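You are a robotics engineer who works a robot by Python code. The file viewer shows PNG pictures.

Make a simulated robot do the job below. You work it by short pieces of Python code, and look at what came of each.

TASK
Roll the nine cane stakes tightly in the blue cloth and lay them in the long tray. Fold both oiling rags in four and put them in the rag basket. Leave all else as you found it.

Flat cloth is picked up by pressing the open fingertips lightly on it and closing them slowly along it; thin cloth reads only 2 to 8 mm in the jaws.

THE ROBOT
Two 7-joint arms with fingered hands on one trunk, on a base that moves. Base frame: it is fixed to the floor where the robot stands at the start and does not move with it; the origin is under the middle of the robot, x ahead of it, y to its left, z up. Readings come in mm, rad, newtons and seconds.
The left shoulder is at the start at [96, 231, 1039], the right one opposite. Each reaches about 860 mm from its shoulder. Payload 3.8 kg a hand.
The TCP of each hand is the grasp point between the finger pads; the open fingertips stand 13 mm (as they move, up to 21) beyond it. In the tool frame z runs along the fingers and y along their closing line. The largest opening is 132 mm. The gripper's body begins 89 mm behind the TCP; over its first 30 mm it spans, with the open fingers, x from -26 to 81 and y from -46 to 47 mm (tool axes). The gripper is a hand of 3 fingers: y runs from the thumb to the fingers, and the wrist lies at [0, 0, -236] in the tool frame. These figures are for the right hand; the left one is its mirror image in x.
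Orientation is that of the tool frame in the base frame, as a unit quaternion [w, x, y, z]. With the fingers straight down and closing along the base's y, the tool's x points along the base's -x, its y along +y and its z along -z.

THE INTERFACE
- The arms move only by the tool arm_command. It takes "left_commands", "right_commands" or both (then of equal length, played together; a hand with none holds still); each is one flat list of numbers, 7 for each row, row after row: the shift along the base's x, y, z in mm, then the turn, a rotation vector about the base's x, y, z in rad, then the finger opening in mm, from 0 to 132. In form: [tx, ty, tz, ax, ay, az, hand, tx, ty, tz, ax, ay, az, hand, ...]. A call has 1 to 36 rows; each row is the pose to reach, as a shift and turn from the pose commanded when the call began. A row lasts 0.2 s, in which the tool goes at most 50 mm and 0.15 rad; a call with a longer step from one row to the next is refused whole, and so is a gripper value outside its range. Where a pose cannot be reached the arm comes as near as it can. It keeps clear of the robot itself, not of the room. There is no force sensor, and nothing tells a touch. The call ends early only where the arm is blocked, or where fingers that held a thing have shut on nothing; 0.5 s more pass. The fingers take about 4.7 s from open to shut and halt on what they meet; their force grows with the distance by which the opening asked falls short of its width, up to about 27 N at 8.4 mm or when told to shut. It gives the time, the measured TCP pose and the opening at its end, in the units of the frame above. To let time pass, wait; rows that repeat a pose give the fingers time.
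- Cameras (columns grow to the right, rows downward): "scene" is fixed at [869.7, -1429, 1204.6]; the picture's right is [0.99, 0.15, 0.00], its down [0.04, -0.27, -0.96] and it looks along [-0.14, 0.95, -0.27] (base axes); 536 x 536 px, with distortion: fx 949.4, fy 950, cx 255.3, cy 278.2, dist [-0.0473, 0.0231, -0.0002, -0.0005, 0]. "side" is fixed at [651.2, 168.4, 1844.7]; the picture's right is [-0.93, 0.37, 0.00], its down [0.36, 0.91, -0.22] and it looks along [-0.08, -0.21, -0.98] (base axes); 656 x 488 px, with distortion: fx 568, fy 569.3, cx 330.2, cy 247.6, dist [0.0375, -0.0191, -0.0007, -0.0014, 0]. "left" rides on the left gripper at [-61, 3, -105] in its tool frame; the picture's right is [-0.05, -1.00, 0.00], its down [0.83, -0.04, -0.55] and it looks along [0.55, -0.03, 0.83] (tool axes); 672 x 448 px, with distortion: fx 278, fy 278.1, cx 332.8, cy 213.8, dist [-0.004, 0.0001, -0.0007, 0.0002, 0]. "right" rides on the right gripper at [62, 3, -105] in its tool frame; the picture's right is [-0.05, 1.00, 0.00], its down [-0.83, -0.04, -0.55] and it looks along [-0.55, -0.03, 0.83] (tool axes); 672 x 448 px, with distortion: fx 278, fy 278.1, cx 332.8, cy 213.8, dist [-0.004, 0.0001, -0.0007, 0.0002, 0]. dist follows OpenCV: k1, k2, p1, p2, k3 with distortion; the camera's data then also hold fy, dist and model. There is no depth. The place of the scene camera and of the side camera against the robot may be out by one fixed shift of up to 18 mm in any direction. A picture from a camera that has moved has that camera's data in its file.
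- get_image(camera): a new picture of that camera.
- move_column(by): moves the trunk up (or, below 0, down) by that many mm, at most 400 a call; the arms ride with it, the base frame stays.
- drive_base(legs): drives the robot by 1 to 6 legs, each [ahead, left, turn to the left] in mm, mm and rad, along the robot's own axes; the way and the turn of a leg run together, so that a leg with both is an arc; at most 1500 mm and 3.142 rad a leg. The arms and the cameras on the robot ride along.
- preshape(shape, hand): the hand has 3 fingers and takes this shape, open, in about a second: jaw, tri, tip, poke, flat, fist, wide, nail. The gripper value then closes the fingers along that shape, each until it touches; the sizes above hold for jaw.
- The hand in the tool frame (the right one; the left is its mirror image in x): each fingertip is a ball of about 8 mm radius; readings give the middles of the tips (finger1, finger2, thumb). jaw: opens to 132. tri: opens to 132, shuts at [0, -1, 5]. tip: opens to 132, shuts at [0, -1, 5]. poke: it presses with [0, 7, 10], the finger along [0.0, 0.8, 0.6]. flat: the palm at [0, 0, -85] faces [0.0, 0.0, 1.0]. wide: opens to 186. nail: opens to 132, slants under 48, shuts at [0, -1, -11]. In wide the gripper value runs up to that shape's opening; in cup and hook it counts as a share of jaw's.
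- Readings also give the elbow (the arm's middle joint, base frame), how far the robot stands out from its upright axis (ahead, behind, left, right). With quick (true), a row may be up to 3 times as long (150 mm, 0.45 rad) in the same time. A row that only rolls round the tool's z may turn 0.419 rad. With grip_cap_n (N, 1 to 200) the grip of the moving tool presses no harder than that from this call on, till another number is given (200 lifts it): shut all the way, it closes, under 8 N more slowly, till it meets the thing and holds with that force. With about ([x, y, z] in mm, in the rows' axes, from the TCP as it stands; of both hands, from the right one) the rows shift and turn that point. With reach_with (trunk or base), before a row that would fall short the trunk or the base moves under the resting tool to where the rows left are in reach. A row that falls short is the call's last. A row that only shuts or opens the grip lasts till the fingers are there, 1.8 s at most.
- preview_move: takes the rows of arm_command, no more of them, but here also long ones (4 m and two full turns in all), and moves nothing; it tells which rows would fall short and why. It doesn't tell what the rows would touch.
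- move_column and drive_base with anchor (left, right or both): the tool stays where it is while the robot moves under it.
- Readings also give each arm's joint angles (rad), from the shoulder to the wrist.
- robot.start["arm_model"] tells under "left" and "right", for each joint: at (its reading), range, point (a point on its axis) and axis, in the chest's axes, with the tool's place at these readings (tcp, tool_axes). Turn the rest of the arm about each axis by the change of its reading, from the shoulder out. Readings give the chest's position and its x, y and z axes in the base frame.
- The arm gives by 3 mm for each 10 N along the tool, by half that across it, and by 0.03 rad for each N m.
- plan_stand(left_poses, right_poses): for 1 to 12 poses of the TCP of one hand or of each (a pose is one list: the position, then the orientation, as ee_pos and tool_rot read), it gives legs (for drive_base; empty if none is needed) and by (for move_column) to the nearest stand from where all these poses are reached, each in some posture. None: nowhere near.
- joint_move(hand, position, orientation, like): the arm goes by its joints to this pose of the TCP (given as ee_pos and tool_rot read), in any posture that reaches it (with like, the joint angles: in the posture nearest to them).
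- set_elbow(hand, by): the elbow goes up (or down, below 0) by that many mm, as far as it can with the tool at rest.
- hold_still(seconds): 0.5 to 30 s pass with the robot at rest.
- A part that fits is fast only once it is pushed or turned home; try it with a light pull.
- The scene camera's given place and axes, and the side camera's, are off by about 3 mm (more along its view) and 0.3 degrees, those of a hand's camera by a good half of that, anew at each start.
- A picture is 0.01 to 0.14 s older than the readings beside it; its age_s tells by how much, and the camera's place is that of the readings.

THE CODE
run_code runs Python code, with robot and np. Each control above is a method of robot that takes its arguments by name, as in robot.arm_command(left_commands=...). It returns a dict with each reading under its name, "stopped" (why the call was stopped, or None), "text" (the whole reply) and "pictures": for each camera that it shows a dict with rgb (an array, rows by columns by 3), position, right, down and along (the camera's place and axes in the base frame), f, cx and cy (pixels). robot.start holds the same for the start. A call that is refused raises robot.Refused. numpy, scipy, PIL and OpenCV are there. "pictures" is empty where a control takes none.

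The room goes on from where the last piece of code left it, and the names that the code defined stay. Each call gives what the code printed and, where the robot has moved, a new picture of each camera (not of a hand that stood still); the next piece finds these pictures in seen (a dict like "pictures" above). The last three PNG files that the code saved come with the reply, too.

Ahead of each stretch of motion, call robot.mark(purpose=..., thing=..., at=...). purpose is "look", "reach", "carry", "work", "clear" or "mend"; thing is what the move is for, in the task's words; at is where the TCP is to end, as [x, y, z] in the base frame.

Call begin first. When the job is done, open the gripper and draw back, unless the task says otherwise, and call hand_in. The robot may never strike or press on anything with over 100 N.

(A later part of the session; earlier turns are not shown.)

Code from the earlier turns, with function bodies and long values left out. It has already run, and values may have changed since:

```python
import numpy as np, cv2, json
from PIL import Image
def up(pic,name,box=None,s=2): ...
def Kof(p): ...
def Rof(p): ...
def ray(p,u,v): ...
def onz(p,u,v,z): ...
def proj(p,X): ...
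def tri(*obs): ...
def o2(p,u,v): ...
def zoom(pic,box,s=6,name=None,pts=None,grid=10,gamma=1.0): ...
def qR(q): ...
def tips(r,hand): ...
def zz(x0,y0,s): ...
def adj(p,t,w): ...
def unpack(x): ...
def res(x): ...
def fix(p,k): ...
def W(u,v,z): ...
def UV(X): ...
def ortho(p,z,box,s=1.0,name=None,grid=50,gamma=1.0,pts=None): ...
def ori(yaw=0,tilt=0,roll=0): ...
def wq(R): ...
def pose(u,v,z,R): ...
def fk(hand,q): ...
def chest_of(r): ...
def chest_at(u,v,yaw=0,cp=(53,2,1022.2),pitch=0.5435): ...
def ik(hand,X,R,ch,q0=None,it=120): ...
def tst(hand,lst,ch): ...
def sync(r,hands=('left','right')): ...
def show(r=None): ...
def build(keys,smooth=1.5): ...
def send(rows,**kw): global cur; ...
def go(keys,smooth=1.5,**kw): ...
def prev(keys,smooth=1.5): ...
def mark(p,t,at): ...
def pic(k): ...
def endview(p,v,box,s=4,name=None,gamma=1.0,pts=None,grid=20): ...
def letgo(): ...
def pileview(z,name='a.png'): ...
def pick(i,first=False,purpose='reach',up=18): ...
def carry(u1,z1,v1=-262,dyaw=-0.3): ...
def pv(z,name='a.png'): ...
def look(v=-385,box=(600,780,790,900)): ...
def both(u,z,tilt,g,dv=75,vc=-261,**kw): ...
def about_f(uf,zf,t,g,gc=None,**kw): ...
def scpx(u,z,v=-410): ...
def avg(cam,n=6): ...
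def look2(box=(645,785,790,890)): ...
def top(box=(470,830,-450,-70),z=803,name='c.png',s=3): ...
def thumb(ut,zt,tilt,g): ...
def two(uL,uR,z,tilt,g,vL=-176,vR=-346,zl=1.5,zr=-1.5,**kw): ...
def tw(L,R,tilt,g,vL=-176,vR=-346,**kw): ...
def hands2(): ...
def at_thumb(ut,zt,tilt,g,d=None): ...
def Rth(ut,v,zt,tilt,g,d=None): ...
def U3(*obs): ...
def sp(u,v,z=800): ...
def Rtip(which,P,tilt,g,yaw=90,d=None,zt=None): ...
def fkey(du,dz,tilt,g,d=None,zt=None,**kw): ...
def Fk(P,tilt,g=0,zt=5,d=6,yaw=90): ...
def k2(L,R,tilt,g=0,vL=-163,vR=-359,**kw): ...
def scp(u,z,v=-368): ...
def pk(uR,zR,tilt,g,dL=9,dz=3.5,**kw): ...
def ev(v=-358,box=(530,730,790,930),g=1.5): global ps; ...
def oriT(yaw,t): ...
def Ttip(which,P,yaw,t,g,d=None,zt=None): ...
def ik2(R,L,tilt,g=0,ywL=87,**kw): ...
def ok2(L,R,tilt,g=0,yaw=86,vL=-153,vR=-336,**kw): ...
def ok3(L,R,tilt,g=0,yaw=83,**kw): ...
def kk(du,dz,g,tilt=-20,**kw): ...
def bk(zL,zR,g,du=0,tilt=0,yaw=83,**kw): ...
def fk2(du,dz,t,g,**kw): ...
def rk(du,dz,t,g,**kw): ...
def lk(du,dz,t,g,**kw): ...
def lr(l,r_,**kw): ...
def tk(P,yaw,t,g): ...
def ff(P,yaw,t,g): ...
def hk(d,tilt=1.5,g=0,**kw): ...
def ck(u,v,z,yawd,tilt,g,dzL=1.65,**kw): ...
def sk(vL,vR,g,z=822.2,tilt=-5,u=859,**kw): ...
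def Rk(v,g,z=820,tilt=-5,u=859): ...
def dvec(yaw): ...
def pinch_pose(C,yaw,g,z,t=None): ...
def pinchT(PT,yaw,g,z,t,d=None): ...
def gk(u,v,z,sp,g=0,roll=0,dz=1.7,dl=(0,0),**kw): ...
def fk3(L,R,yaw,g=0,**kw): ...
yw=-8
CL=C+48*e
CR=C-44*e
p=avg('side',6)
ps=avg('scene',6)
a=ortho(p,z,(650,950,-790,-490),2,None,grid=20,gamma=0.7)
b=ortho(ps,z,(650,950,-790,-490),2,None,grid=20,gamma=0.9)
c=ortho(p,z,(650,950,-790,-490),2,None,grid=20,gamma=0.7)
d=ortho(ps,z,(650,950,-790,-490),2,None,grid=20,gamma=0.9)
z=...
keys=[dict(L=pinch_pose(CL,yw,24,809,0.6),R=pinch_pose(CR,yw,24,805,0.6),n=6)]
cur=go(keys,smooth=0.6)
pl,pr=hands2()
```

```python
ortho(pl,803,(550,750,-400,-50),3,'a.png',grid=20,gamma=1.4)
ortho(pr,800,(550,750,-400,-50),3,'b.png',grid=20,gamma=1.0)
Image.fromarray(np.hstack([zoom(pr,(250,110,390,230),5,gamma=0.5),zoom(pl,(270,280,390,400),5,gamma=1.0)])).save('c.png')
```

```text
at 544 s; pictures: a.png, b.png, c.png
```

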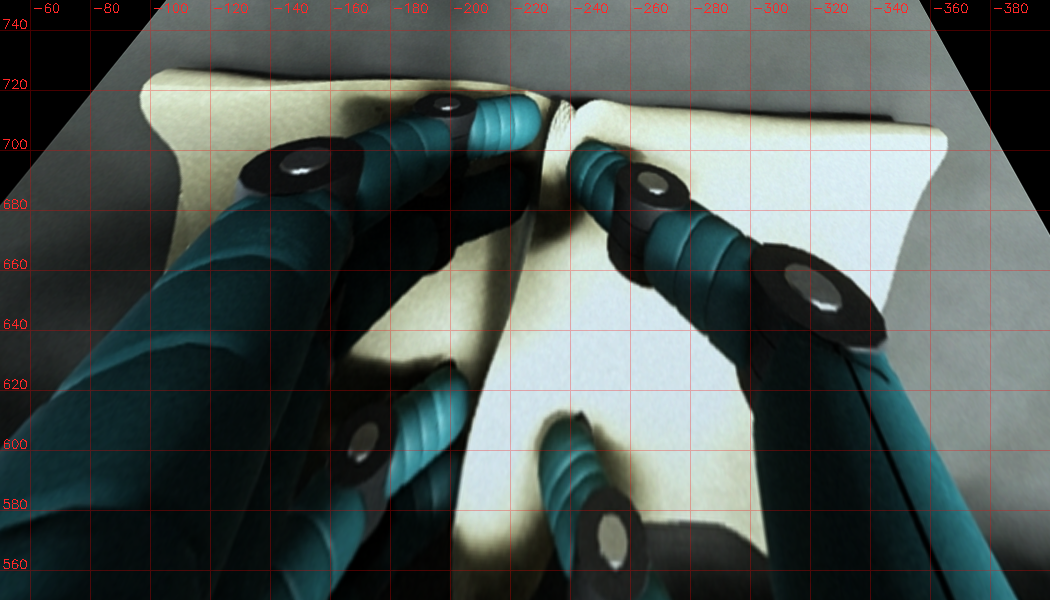

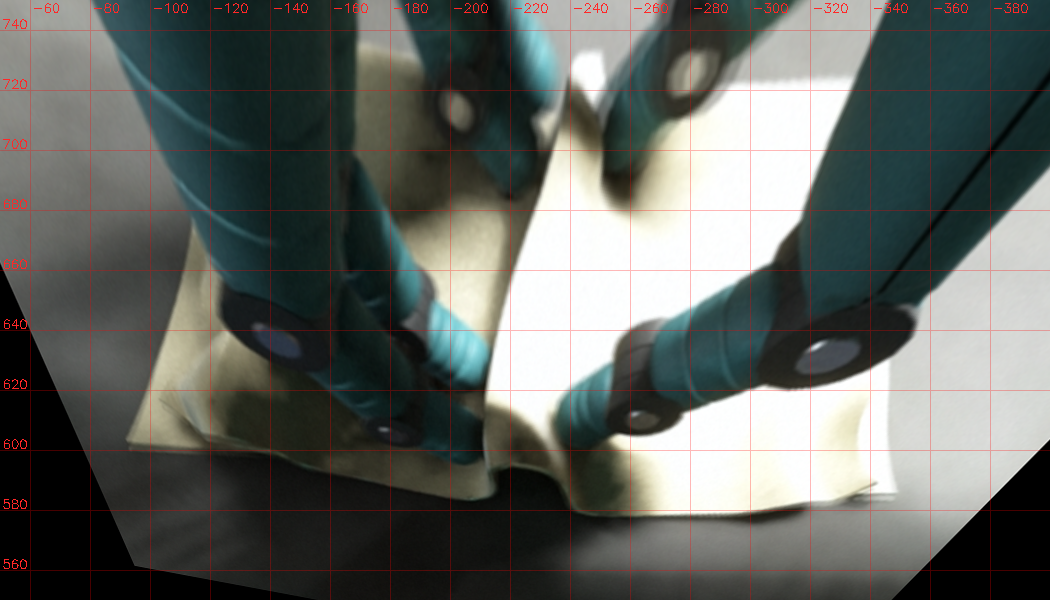

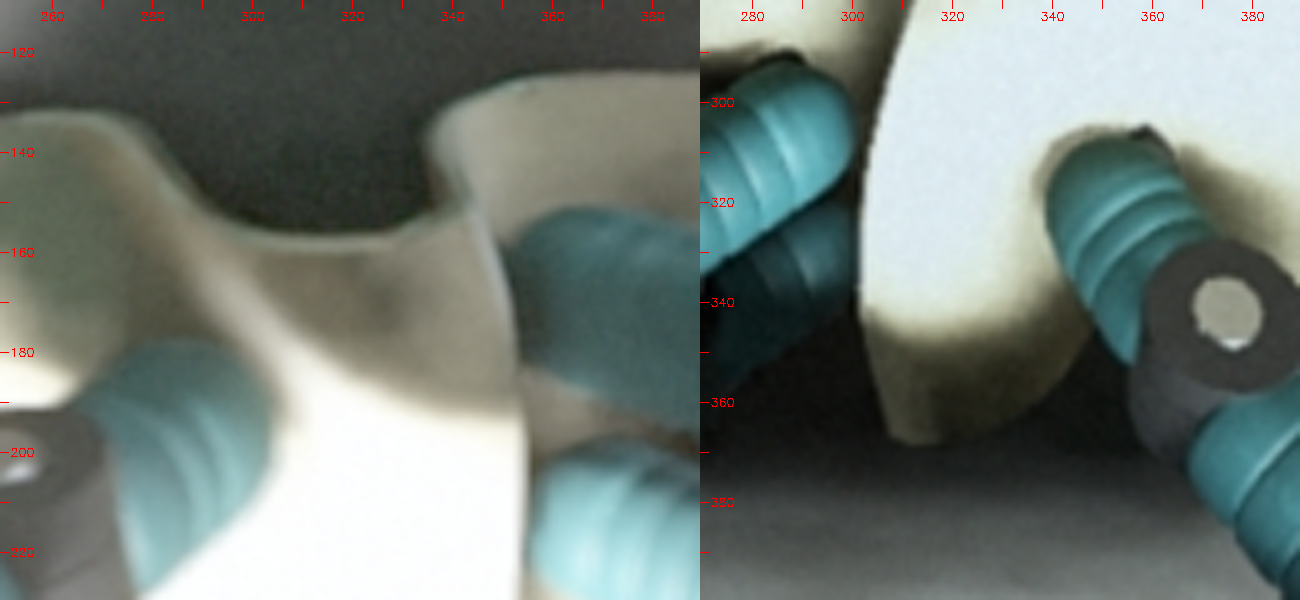

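```python
keys=[dict(L=pinch_pose(CL,yw,11,809.5,0.6),R=pinch_pose(CR,yw,11,805.5,0.6),n=3),
      dict(L=pinch_pose(CL,yw,0,810,0.6),R=pinch_pose(CR,yw,0,806,0.6),n=2),
      dict(L=pinch_pose(CL,yw,0,812,0.6),R=pinch_pose(CR,yw,0,808,0.6),n=2)]
cur=go(keys,smooth=0.5,grip_cap_n=16)
show()
mark('work','grey-green oiling rag: lift the middle so that it folds in four',(CR[0],CR[1],860))
keys=[dict(L=pinch_pose(CL,yw,0,826,0.6),R=pinch_pose(CR,yw,0,822.5,0.6),n=2),
      dict(L=pinch_pose(CL,yw,0,860,0.6),R=pinch_pose(CR,yw,0,856.5,0.6),n=2)]
cur=go(keys,smooth=1)
show();pl,pr=hands2();ev(-229,(550,760,780,920),1.5)
```

```text
left uvz [ 698.8 -235.5  816.8] w 8.6 zax [-0.    0.01 -1.  ] yax [0.14 0.99 0.01] tips [[-12.2, 9.2, 4.1], [12.1, 8.3, 2.9], [0.1, -8.7, 2.9]] q [ 2.29  0.73 -1.63  1.5  -1.3   1.37 -0.5 ] elb [ 569.   26. 1107.]
right uvz [ 608.7 -223.5  813.1] w 7.2 zax [ 0.    0.01 -1.  ] yax [0.14 0.99 0.01] tips [[11.7, 9.2, 4.4], [-12.5, 9.5, 2.6], [0.3, -5.8, 1.4]] q [ 2.21  0.69 -1.46  1.78  1.71 -1.43  0.12] elb [ 575. -521. 1083.]
t 546.6 stopped None
left uvz [ 699.3 -236.1  865.3] w 8.3 zax [-0.    0.01 -1.  ] yax [0.14 0.99 0.01] tips [[-12.2, 9.2, 4.1], [12.1, 8.3, 2.9], [0.1, -8.7, 2.9]] q [ 2.36  0.74 -1.61  1.47 -1.24  1.44 -0.52] elb [ 562.   25. 1133.]
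right uvz [ 608.7 -223.6  861.5] w 6.8 zax [ 0.    0.01 -1.  ] yax [0.14 0.99 0.01] tips [[11.7, 9.2, 4.4], [-12.1, 7.8, 3.7], [0.4, -6.7, 1.5]] q [ 2.28  0.71 -1.41  1.76  1.8  -1.5   0.1 ] elb [ 569. -522. 1110.]
t 548.1 stopped None
at 548 s; pictures: scene, right, left, side, b.png, a.png
```

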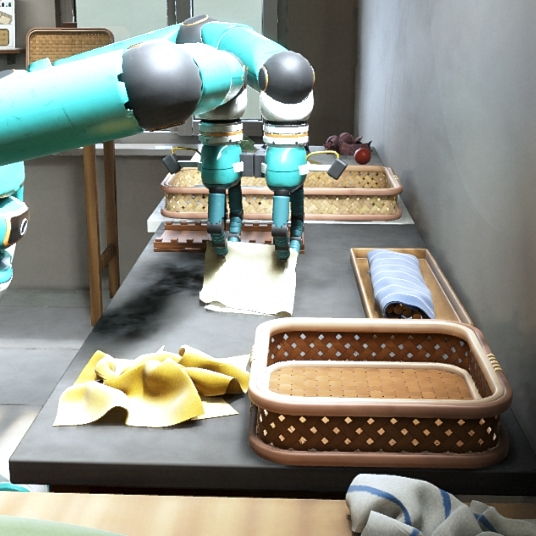

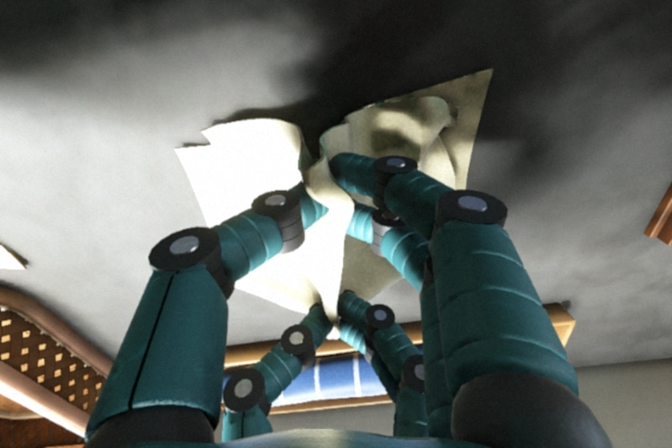

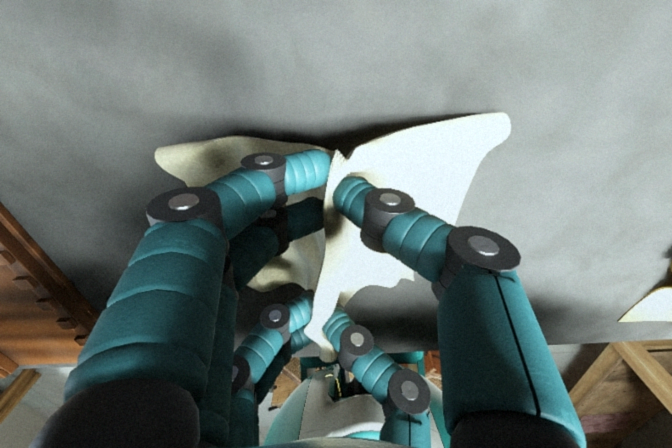

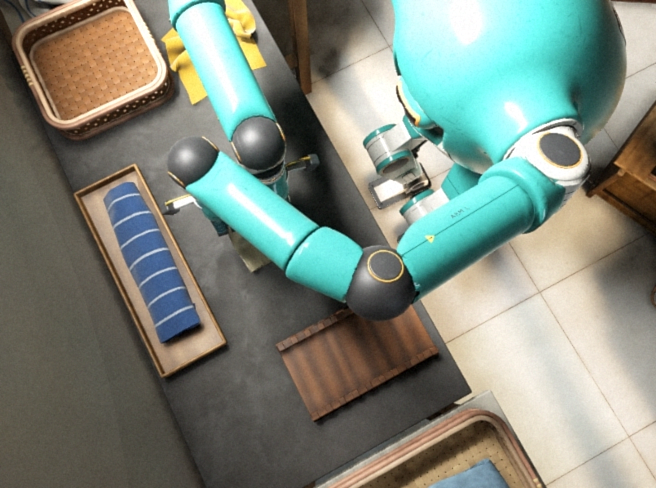

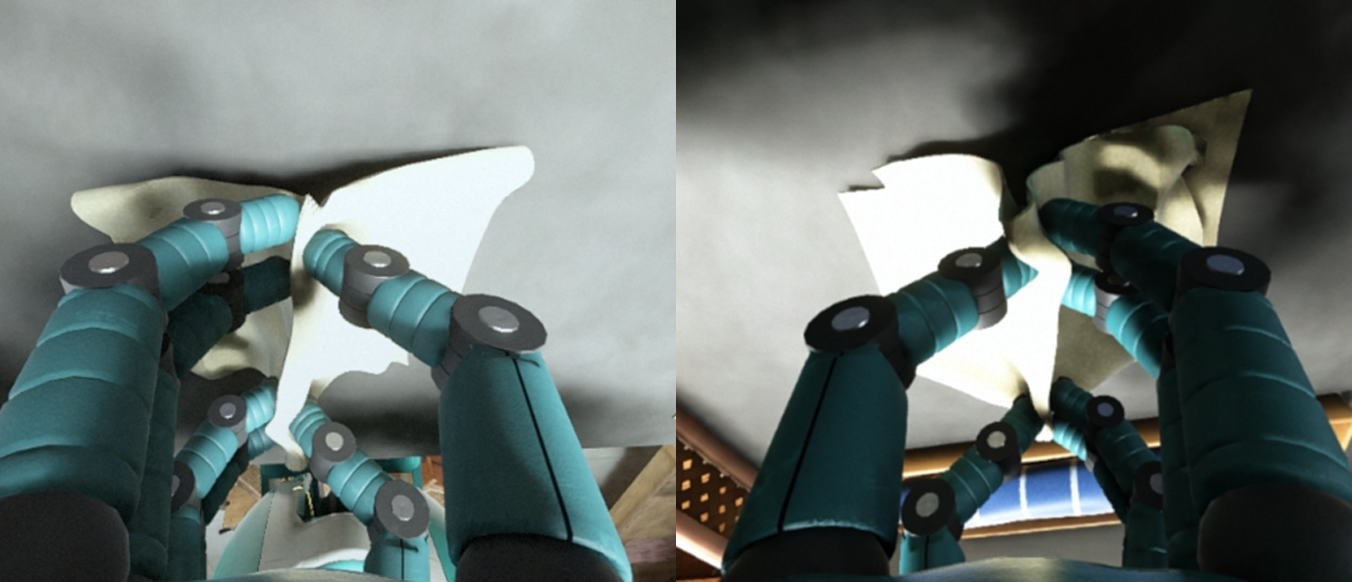

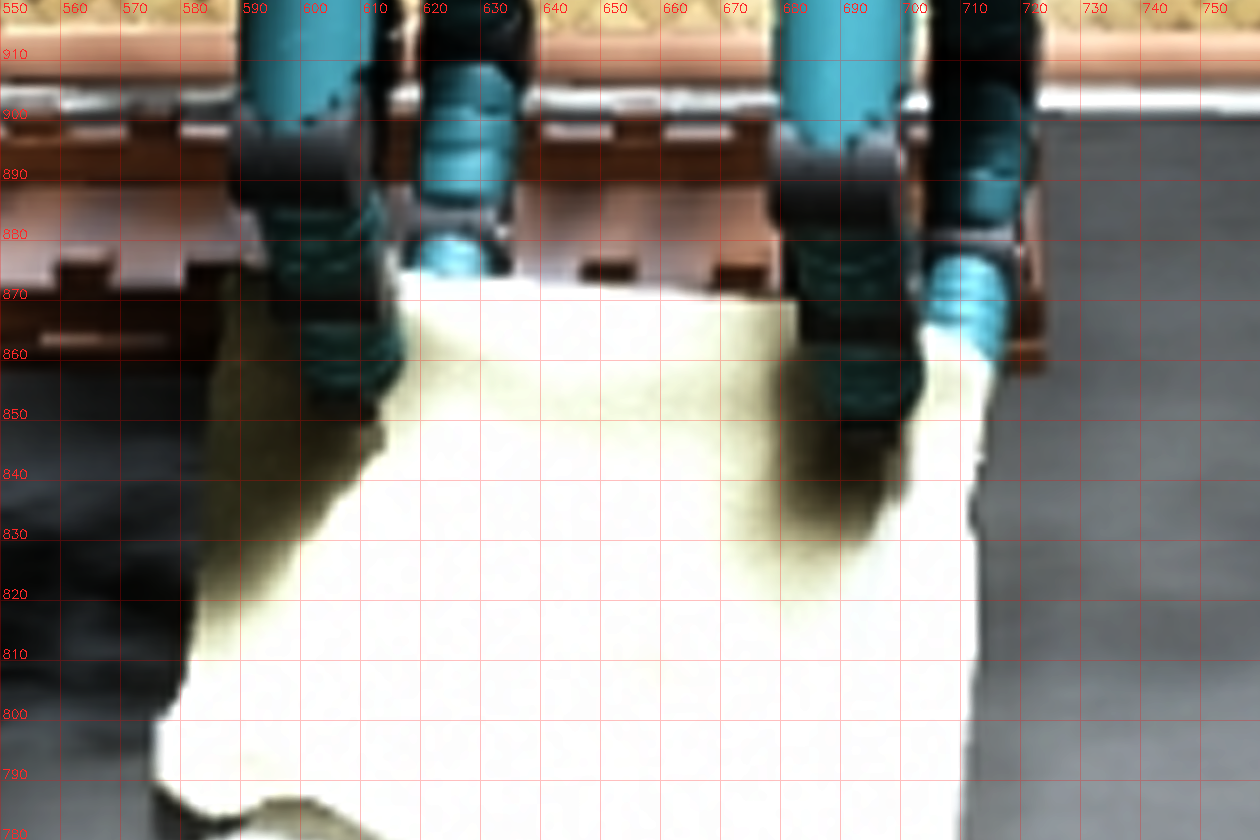

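```python
def pair(C,yaw,t,z,g=0,sp=91.6,dz=1.9,**kw):
    e=np.array([np.cos(np.radians(yaw)),np.sin(np.radians(yaw))]);C=np.array(C,float)
    a=C+e*sp/2;b=C-e*sp/2
    return dict(L=((a[0],a[1],z+dz),oriT(yaw,t),g),R=((b[0],b[1],z-dz),oriT(yaw,t),g),**kw)
C0=(CL+CR)/2;print(C0,np.linalg.norm(CL-CR))
keys=[pair(C0,-8,0.6,925,sp=92,n=2.5),
      pair(C0+[5,-5],6,0,960,sp=92,n=2),
      pair((680,-255),28,-4,985,sp=92),
      pair((715,-285),50,-10,998,sp=92),
      pair((750,-312),72,-17,1002,sp=92),
      pair((785,-335),90,-24,1002,sp=92)]
r=prev(keys,1.5)
```

```text
[ 653.98053614 -229.2783462 ] 92.00000000000001
18 rows: every row is in reach
left fingertips at the last pose, as now bent (base frame): [[803.0, -193.0, 997.0], [806.0, -217.0, 998.0], [819.0, -203.0, 1006.0]]
right fingertips at the last pose, as now bent (base frame): [[816.0, -308.0, 993.0], [814.0, -284.0, 993.0], [828.0, -295.0, 1001.0]]
at 548 s; pictures: scene, side
```

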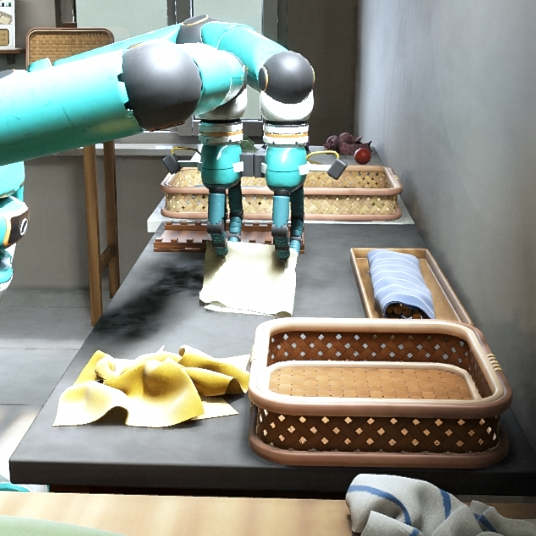

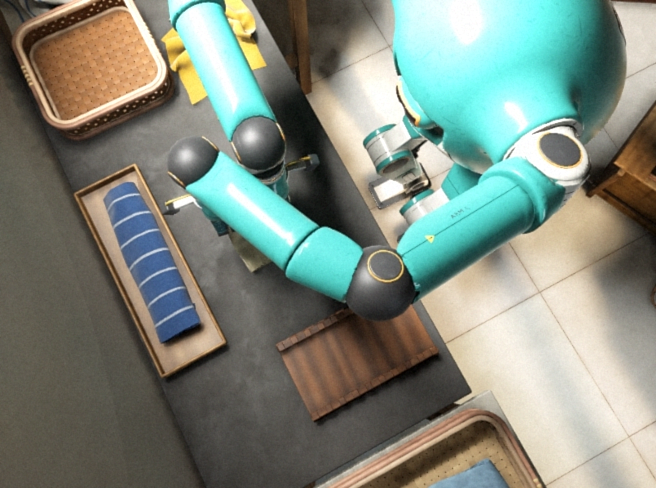

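```python
from scipy.interpolate import PchipInterpolator as PC
ys=[-8,6,28,50,72,90]
A=np.array([[C0[0],C0[1],925,0.6],[C0[0]+5,C0[1]-5,960,0],[680,-255,985,-4],[715,-285,998,-10],[750,-312,1002,-17],[785,-335,1002,-24]])
f=PC(ys,A)
keys=[pair(C0,-8,0.6,925,sp=92,n=2.5)]
for y in np.linspace(-8,90,15)[1:]:
    q=f(y);keys.append(pair(q[:2],y,q[3],q[2],sp=92.3,n=1.0))
mark('carry','grey-green oiling rag, folded in four',(785,-381,1000))
cur=go(keys,smooth=1.5)
show();pl,pr=hands2();ev(-380,(620,900,840,1100),1.0)
endview(ps,-380,(620,900,840,1100),4,'a.png',grid=10,gamma=1.3)
```

```text
left uvz [ 784.9 -290.1 1003.7] w 7.2 zax [ 0.41  0.   -0.91] yax [-0.91 -0.   -0.41] tips [[-12.2, 9.2, 4.1], [12.2, 8.7, 4.0], [-0.2, -7.4, 1.6]] q [ 2.7   0.59 -1.81  1.22 -1.26  1.31  1.12] elb [ 523.  -42. 1221.]
right uvz [ 784.7 -380.6 1000.3] w 6.1 zax [ 0.41  0.   -0.91] yax [-0.91 -0.01 -0.41] tips [[12.0, 7.8, 5.5], [-11.4, 8.7, 3.9], [0.4, -6.7, 1.5]] q [ 2.34  1.06 -1.31  1.58  1.54 -1.56 -2.1 ] elb [ 527. -623. 1147.]
t 552.2 stopped None
at 553 s; pictures: scene, right, left, side, b.png, a.png
```

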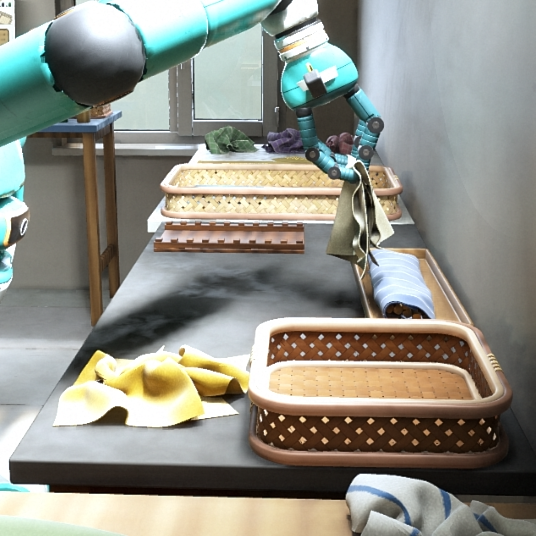

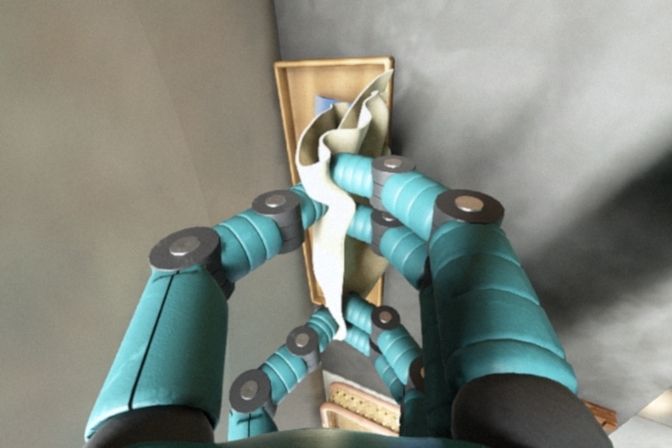

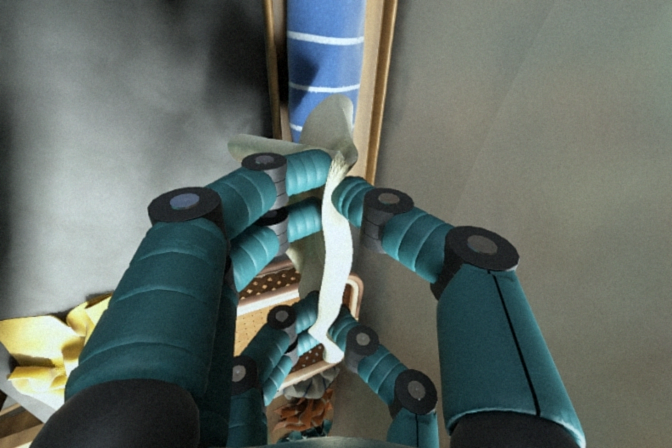

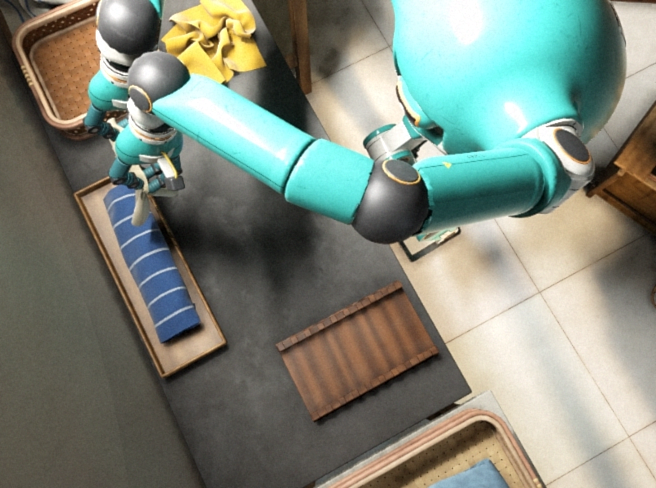

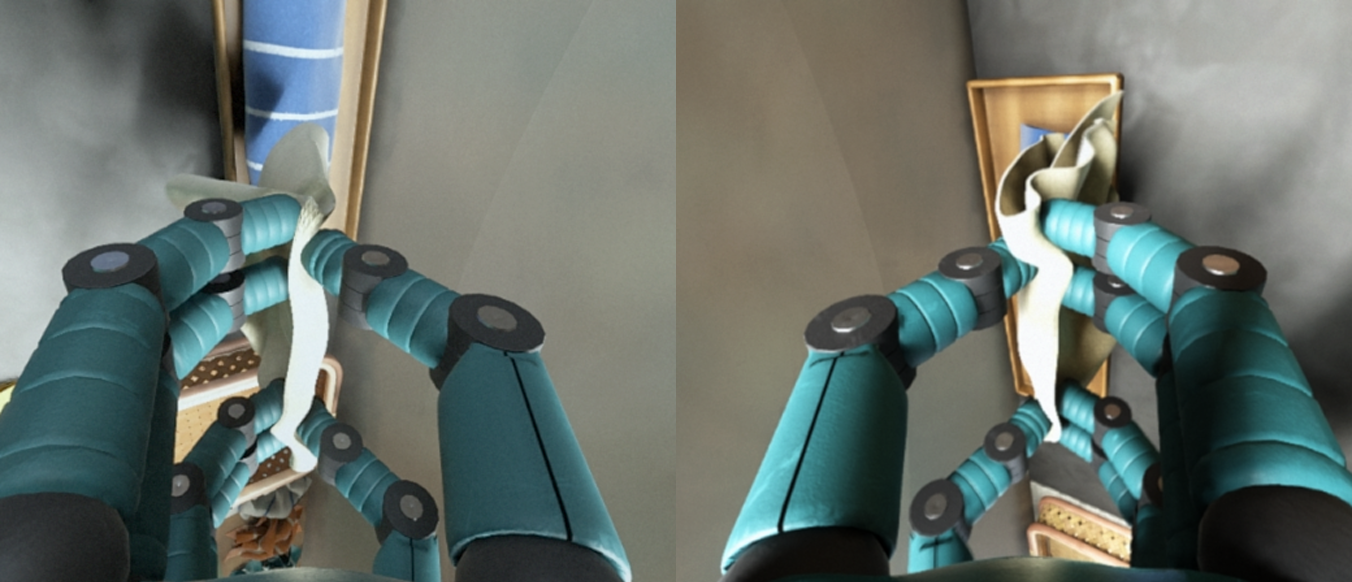

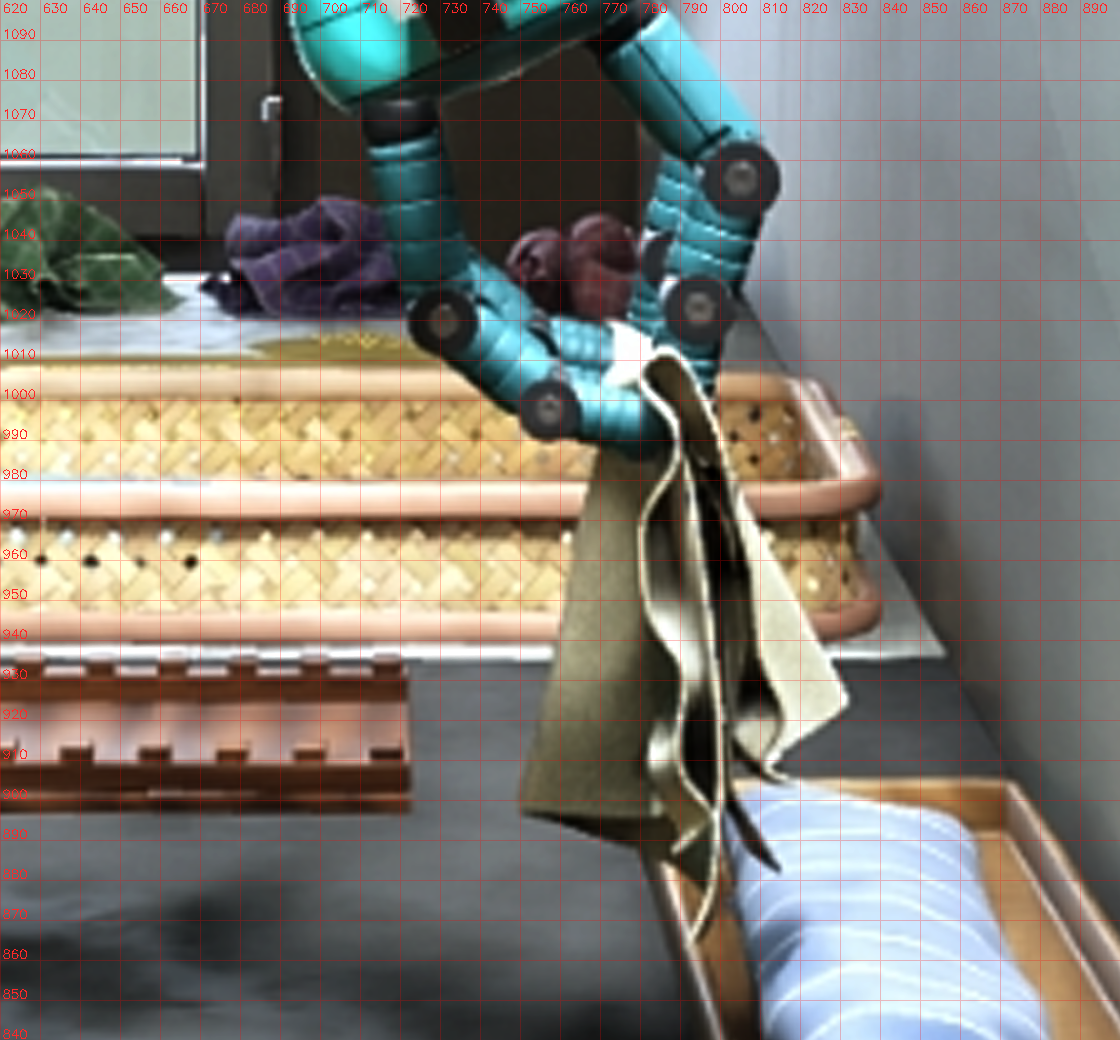

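```python
print(U3(scp(793,864,-380),(pr,392,70)))
print(U3(scp(750,897,-380),(pl,228,147)))
print(U3(scp(832,925,-380),(pl,340,96)))
print(U3(scp(815,882,-380),(pr,350,103)))
# laying path, previewed 300 mm to the left of the basket (the base will move 300 to the right)
def laykeys(v):
    return [pair((850,v),90,-26,985,sp=92.3,n=2),pair((868,v),90,-28,950,sp=92.3,n=2),pair((850,v),90,-26,922,sp=92.3,n=2),pair((815,v),90,-24,895,sp=92.3,n=2),pair((785,v),90,-22,860,sp=92.3,n=2),pair((770,v),90,-20,825,sp=92.3,n=2)]
r=prev(laykeys(-335),1.5)
```

```text
(array([ 791.1, -413.3,  873.5]), [0.4, 0.4])
(array([ 752.9, -307.8,  878.4]), [0.5, 0.5])
(array([ 840.6, -269.8,  897.8]), [3.3, 3.3])
(array([ 816.3, -392.3,  886.2]), [2.6, 2.6])
14 rows: every row is in reach
left fingertips at the last pose, as now bent (base frame): [[788.0, -194.0, 820.0], [791.0, -218.0, 820.0], [804.0, -205.0, 828.0]]
right fingertips at the last pose, as now bent (base frame): [[801.0, -310.0, 817.0], [798.0, -286.0, 818.0], [813.0, -296.0, 824.0]]
at 553 s; pictures: scene, side
```

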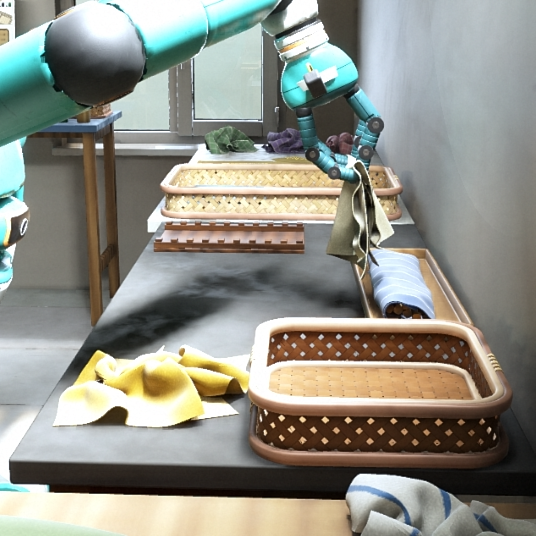

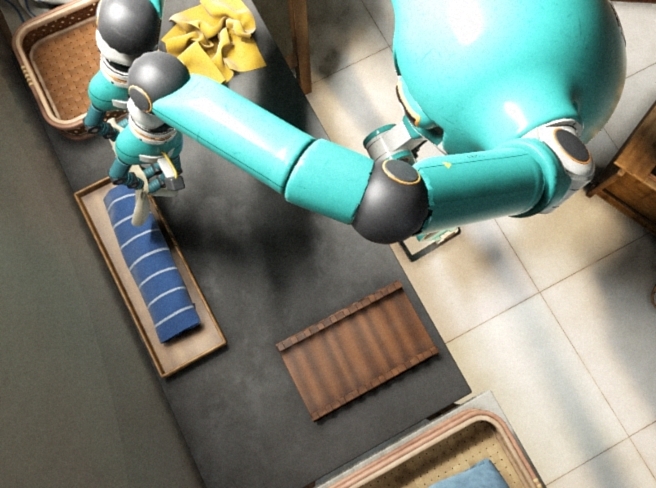

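```python
mark('carry','grey-green oiling rag to the rag basket',(785,-679,1000))
r=robot.drive_base(legs=[[0,-298,0]])
cur=r;sync(r);show();print(r['robot x, y, heading'],UV(np.r_[r['robot x, y, heading'][:2],0]))
```

```text
left uvz [ 786.1 -568.6 1004.5] w 7.2 zax [ 0.41  0.   -0.91] yax [-0.91 -0.   -0.41] tips [[-12.2, 9.2, 4.1], [12.2, 8.7, 4.0], [-0.2, -7.4, 1.6]] q [ 2.7   0.58 -1.81  1.21 -1.26  1.31  1.12] elb [ 523. -321. 1221.]
right uvz [ 785.7 -658.2 1000.5] w 6.1 zax [ 0.41  0.   -0.91] yax [-0.91 -0.01 -0.41] tips [[12.0, 7.8, 5.5], [-11.4, 8.7, 3.9], [0.6, -6.2, 1.3]] q [ 2.34  1.06 -1.31  1.58  1.54 -1.56 -2.1 ] elb [ 528. -901. 1147.]
t 560.0 stopped stopped in leg 1: the robot was blocked (the scanner: something stands in the base's way); the commanded pose is now the measured one
[214.7, -508.5, 0.107] [ 159.4504519  -528.43532564    0.        ]
at 560 s; pictures: scene, right, left, side
```

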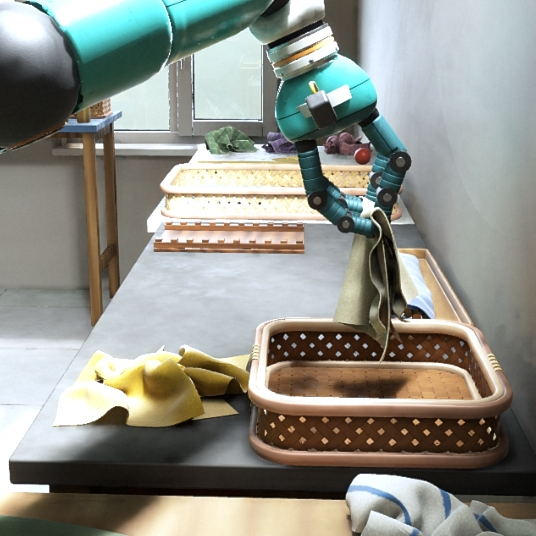

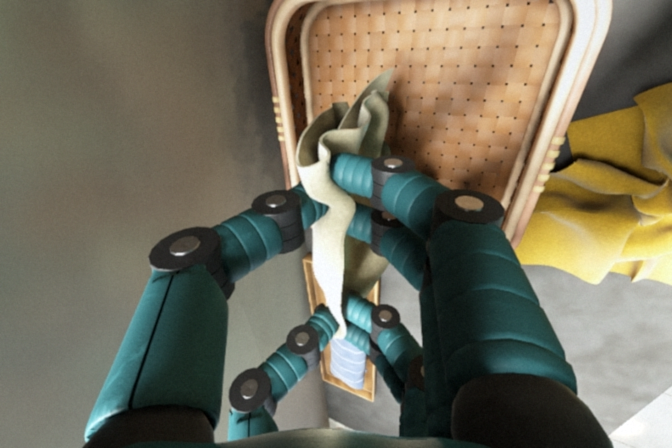

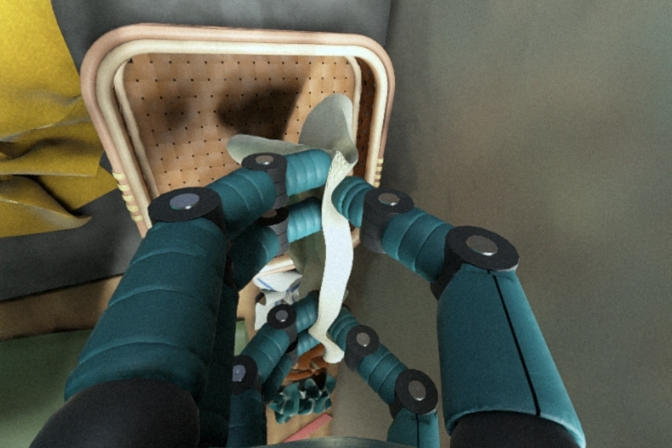

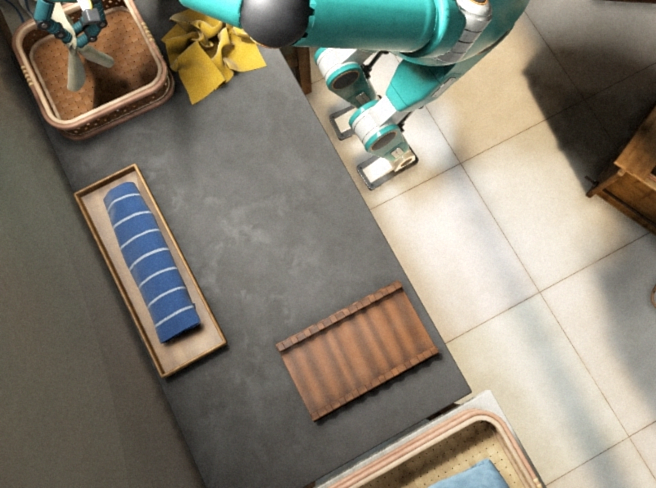

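```python
pl=avg('left',3);pr=avg('right',3)
a=ortho(pl,860,(650,950,-790,-490),2.2,None,grid=20,gamma=0.8);b=ortho(pr,858,(650,950,-790,-490),2.2,None,grid=20,gamma=0.9)
Image.fromarray(np.hstack([a,b])).save('c.png')
vb=-629
k1=[pair((850,-624),90,-31,995,sp=92.3,n=2),pair((886,vb),90,-35,975,sp=92.3,n=1.5),pair((891,vb),90,-35,945,sp=92.3,n=1.5)]
k2=[pair((870,vb),90,-34,931,sp=92.3,n=1.5),pair((830,vb),90,-30,914,sp=92.3,n=2),pair((793,vb),90,-24,884,sp=92.3,n=2),pair((768,vb),90,-18,848,sp=92.3,n=2),pair((759,vb),90,-14,827,sp=92.3,n=2)]
r=prev(k1+k2,1.5)
```

```text
16 rows: every row is in reach
left fingertips at the last pose, as now bent (base frame): [[807.0, -488.0, 823.0], [810.0, -511.0, 823.0], [824.0, -498.0, 829.0]]
right fingertips at the last pose, as now bent (base frame): [[821.0, -603.0, 819.0], [818.0, -579.0, 820.0], [833.0, -590.0, 825.0]]
at 560 s; pictures: scene, side, c.png
```

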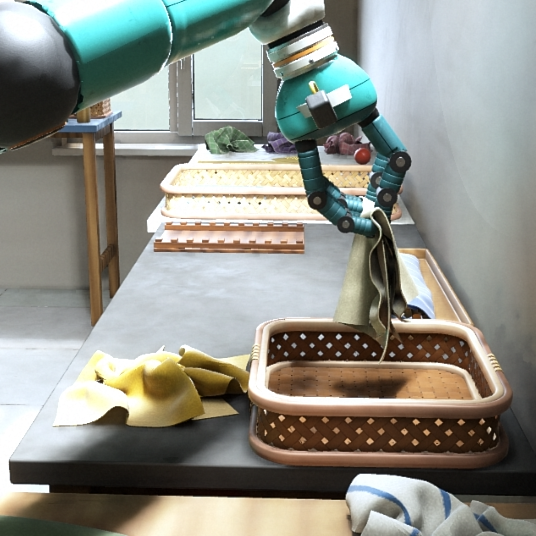

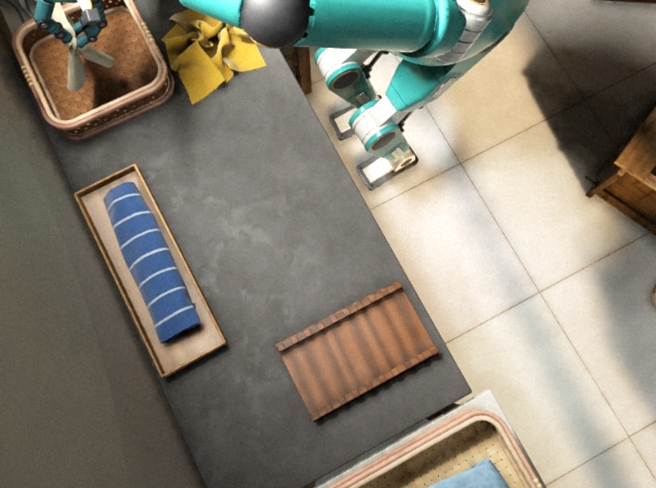

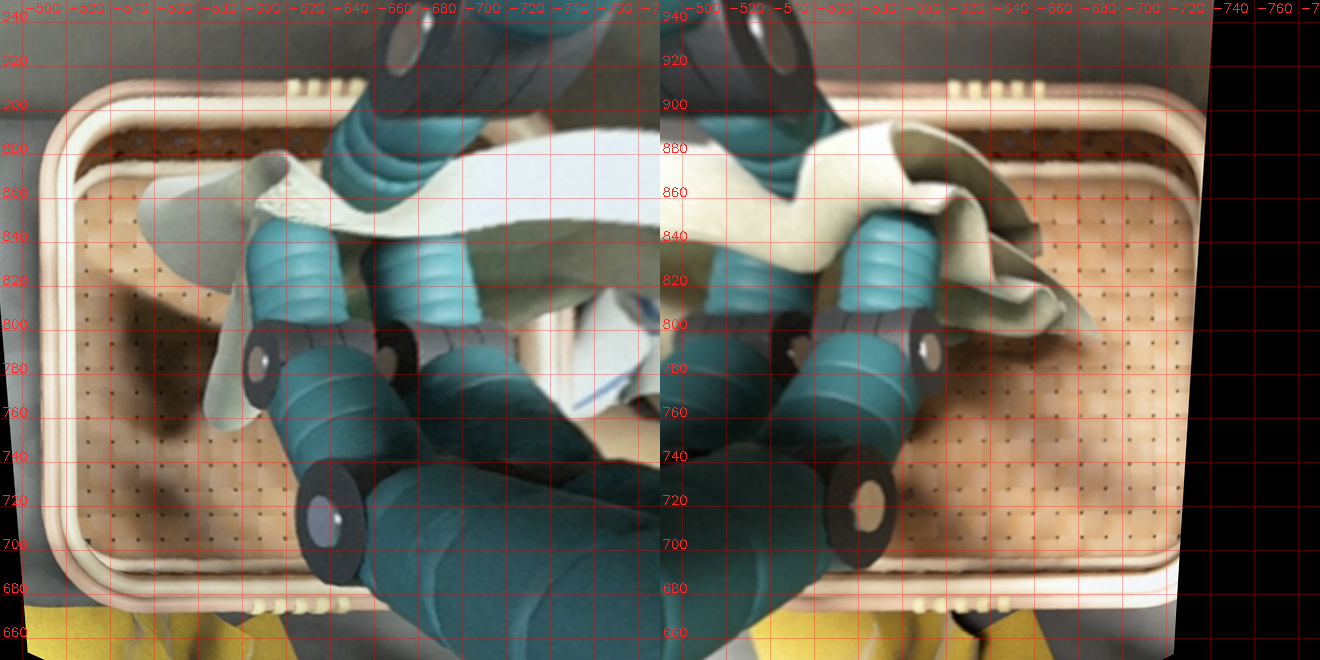

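```python
mark('carry','grey-green oiling rag into the rag basket',(759,-675,825))
cur=go(k1+k2[:1],smooth=1.3)
show();pl,pr=hands2();ps=avg('scene',3);endview(ps,-680,(700,950,790,1020),4.5,'a.png',grid=10,gamma=0.9)
```

```text
left uvz [ 869.9 -583.3  932.8] w 7.2 zax [ 0.56  0.   -0.83] yax [-0.83  0.   -0.56] tips [[-12.2, 9.2, 4.1], [12.2, 8.7, 4.0], [-0.2, -7.4, 1.6]] q [ 2.55  0.45 -1.89  1.04 -1.46  1.09  1.14] elb [ 549. -354. 1165.]
right uvz [ 870.2 -674.1  928.9] w 6.1 zax [ 0.56  0.   -0.83] yax [-0.83  0.   -0.56] tips [[12.0, 6.7, 3.9], [-11.4, 8.7, 3.9], [0.3, -6.6, 1.5]] q [ 2.19  1.03 -1.38  1.49  1.28 -1.29 -2.12] elb [ 543. -900. 1103.]
t 562.0 stopped None
at 562 s; pictures: scene, right, left, side, b.png, a.png
```

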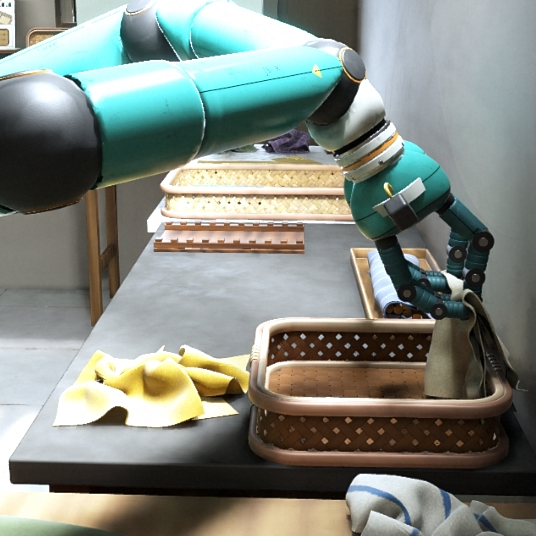

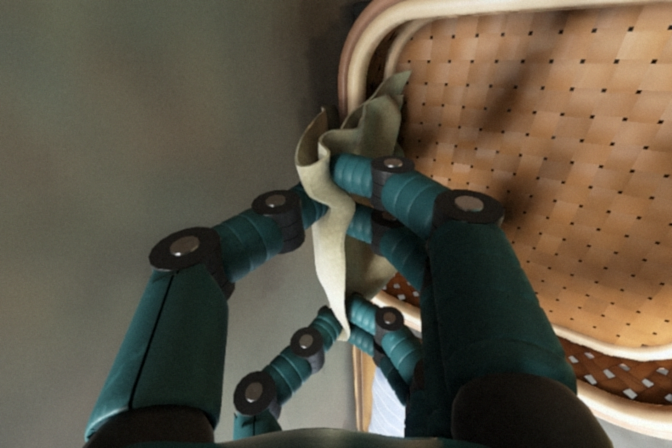

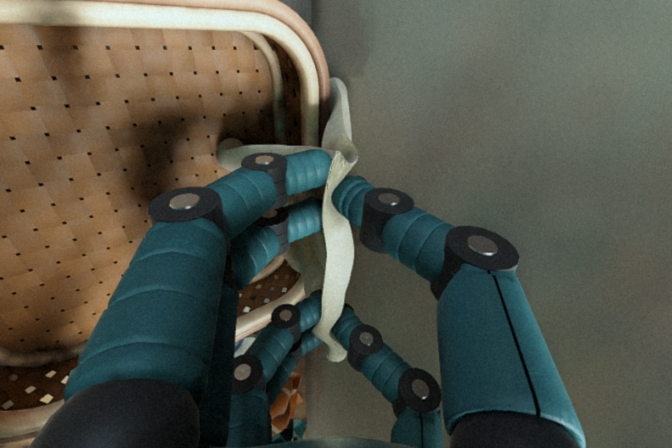

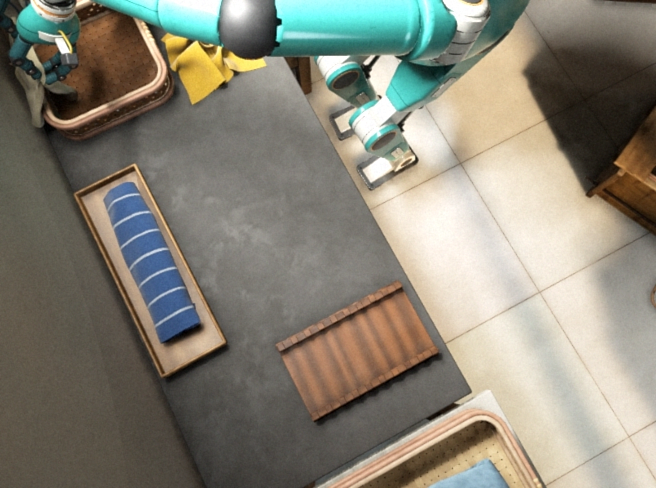

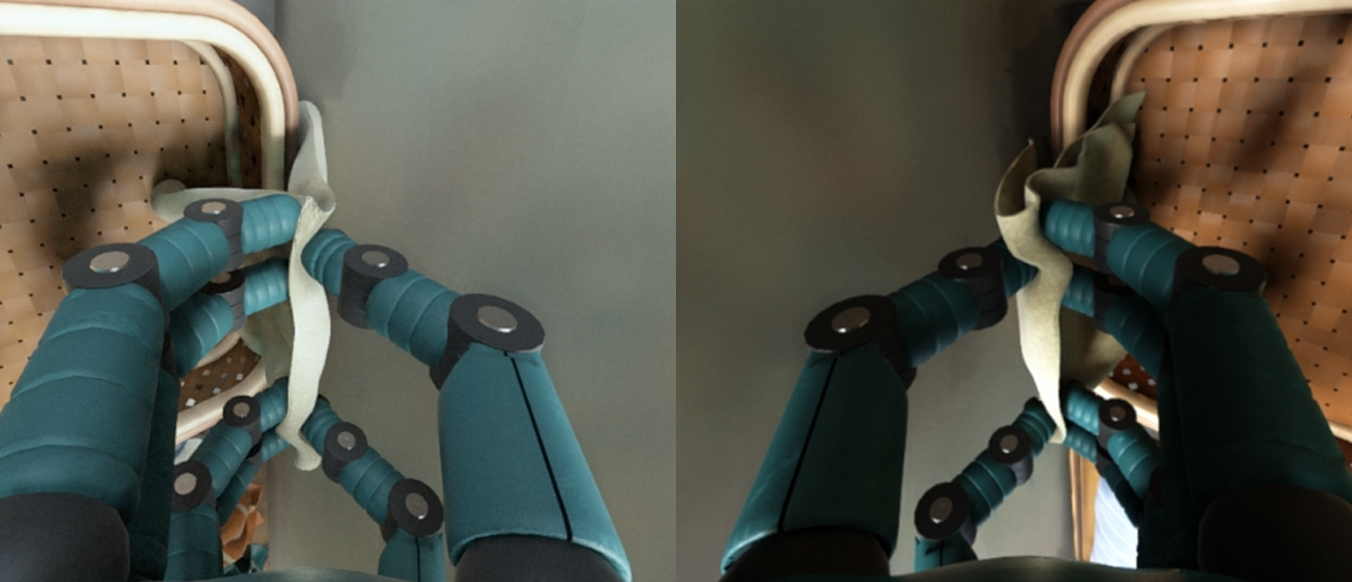

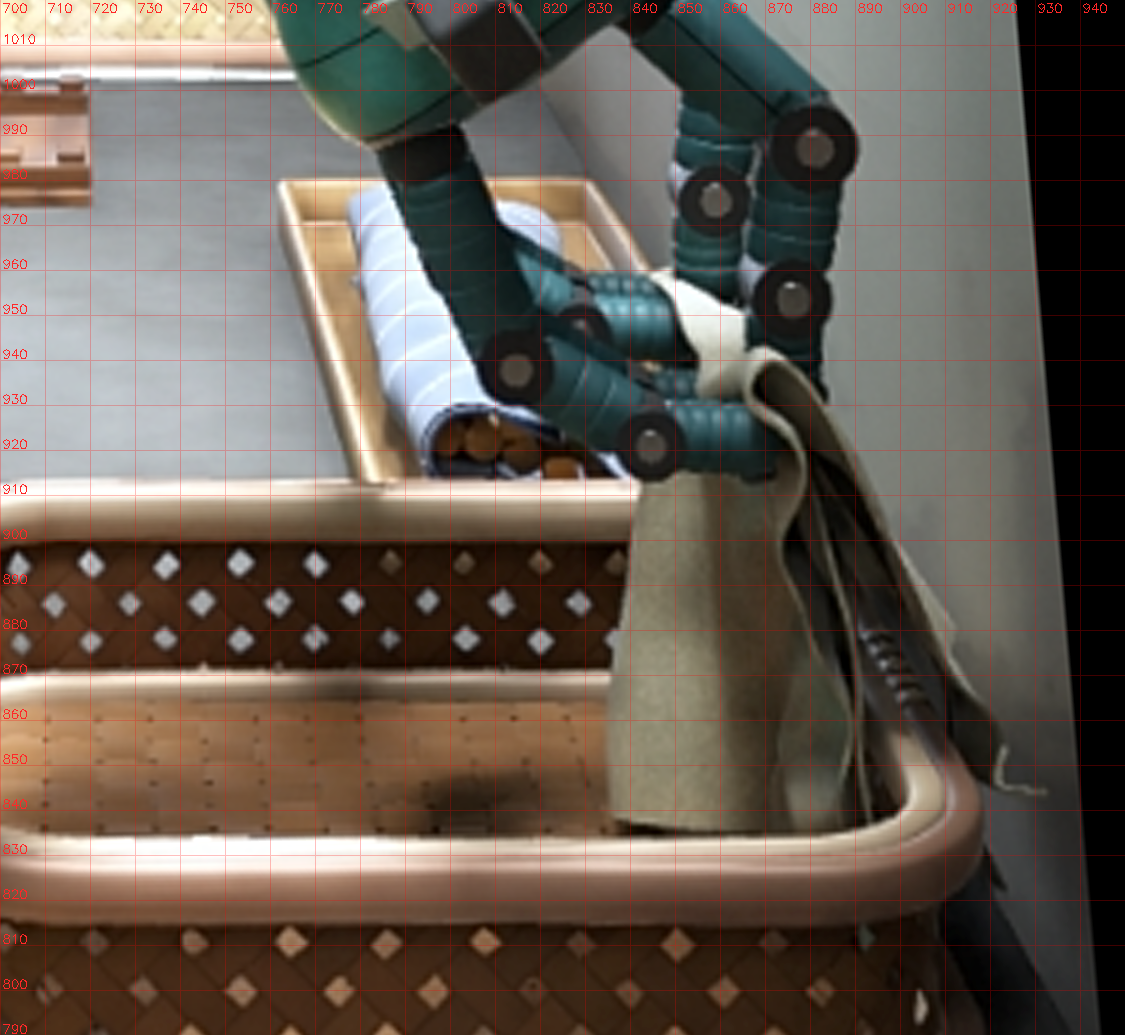

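```python
print(U3(scp(836,838,-680),(pl,221,153)))
Image.fromarray(np.hstack([zoom(pl,(190,60,380,230),3.6,gamma=0.7),zoom(pr,(280,50,440,220),3.6,gamma=0.55)])).save('b.png')
zoom(avg('side',3),(0,20,120,140),7,'c.png',gamma=0.55)
```

```text
(array([ 850.6, -603.4,  806.4]), [3.3, 3.3])
at 562 s; pictures: b.png, c.png
```

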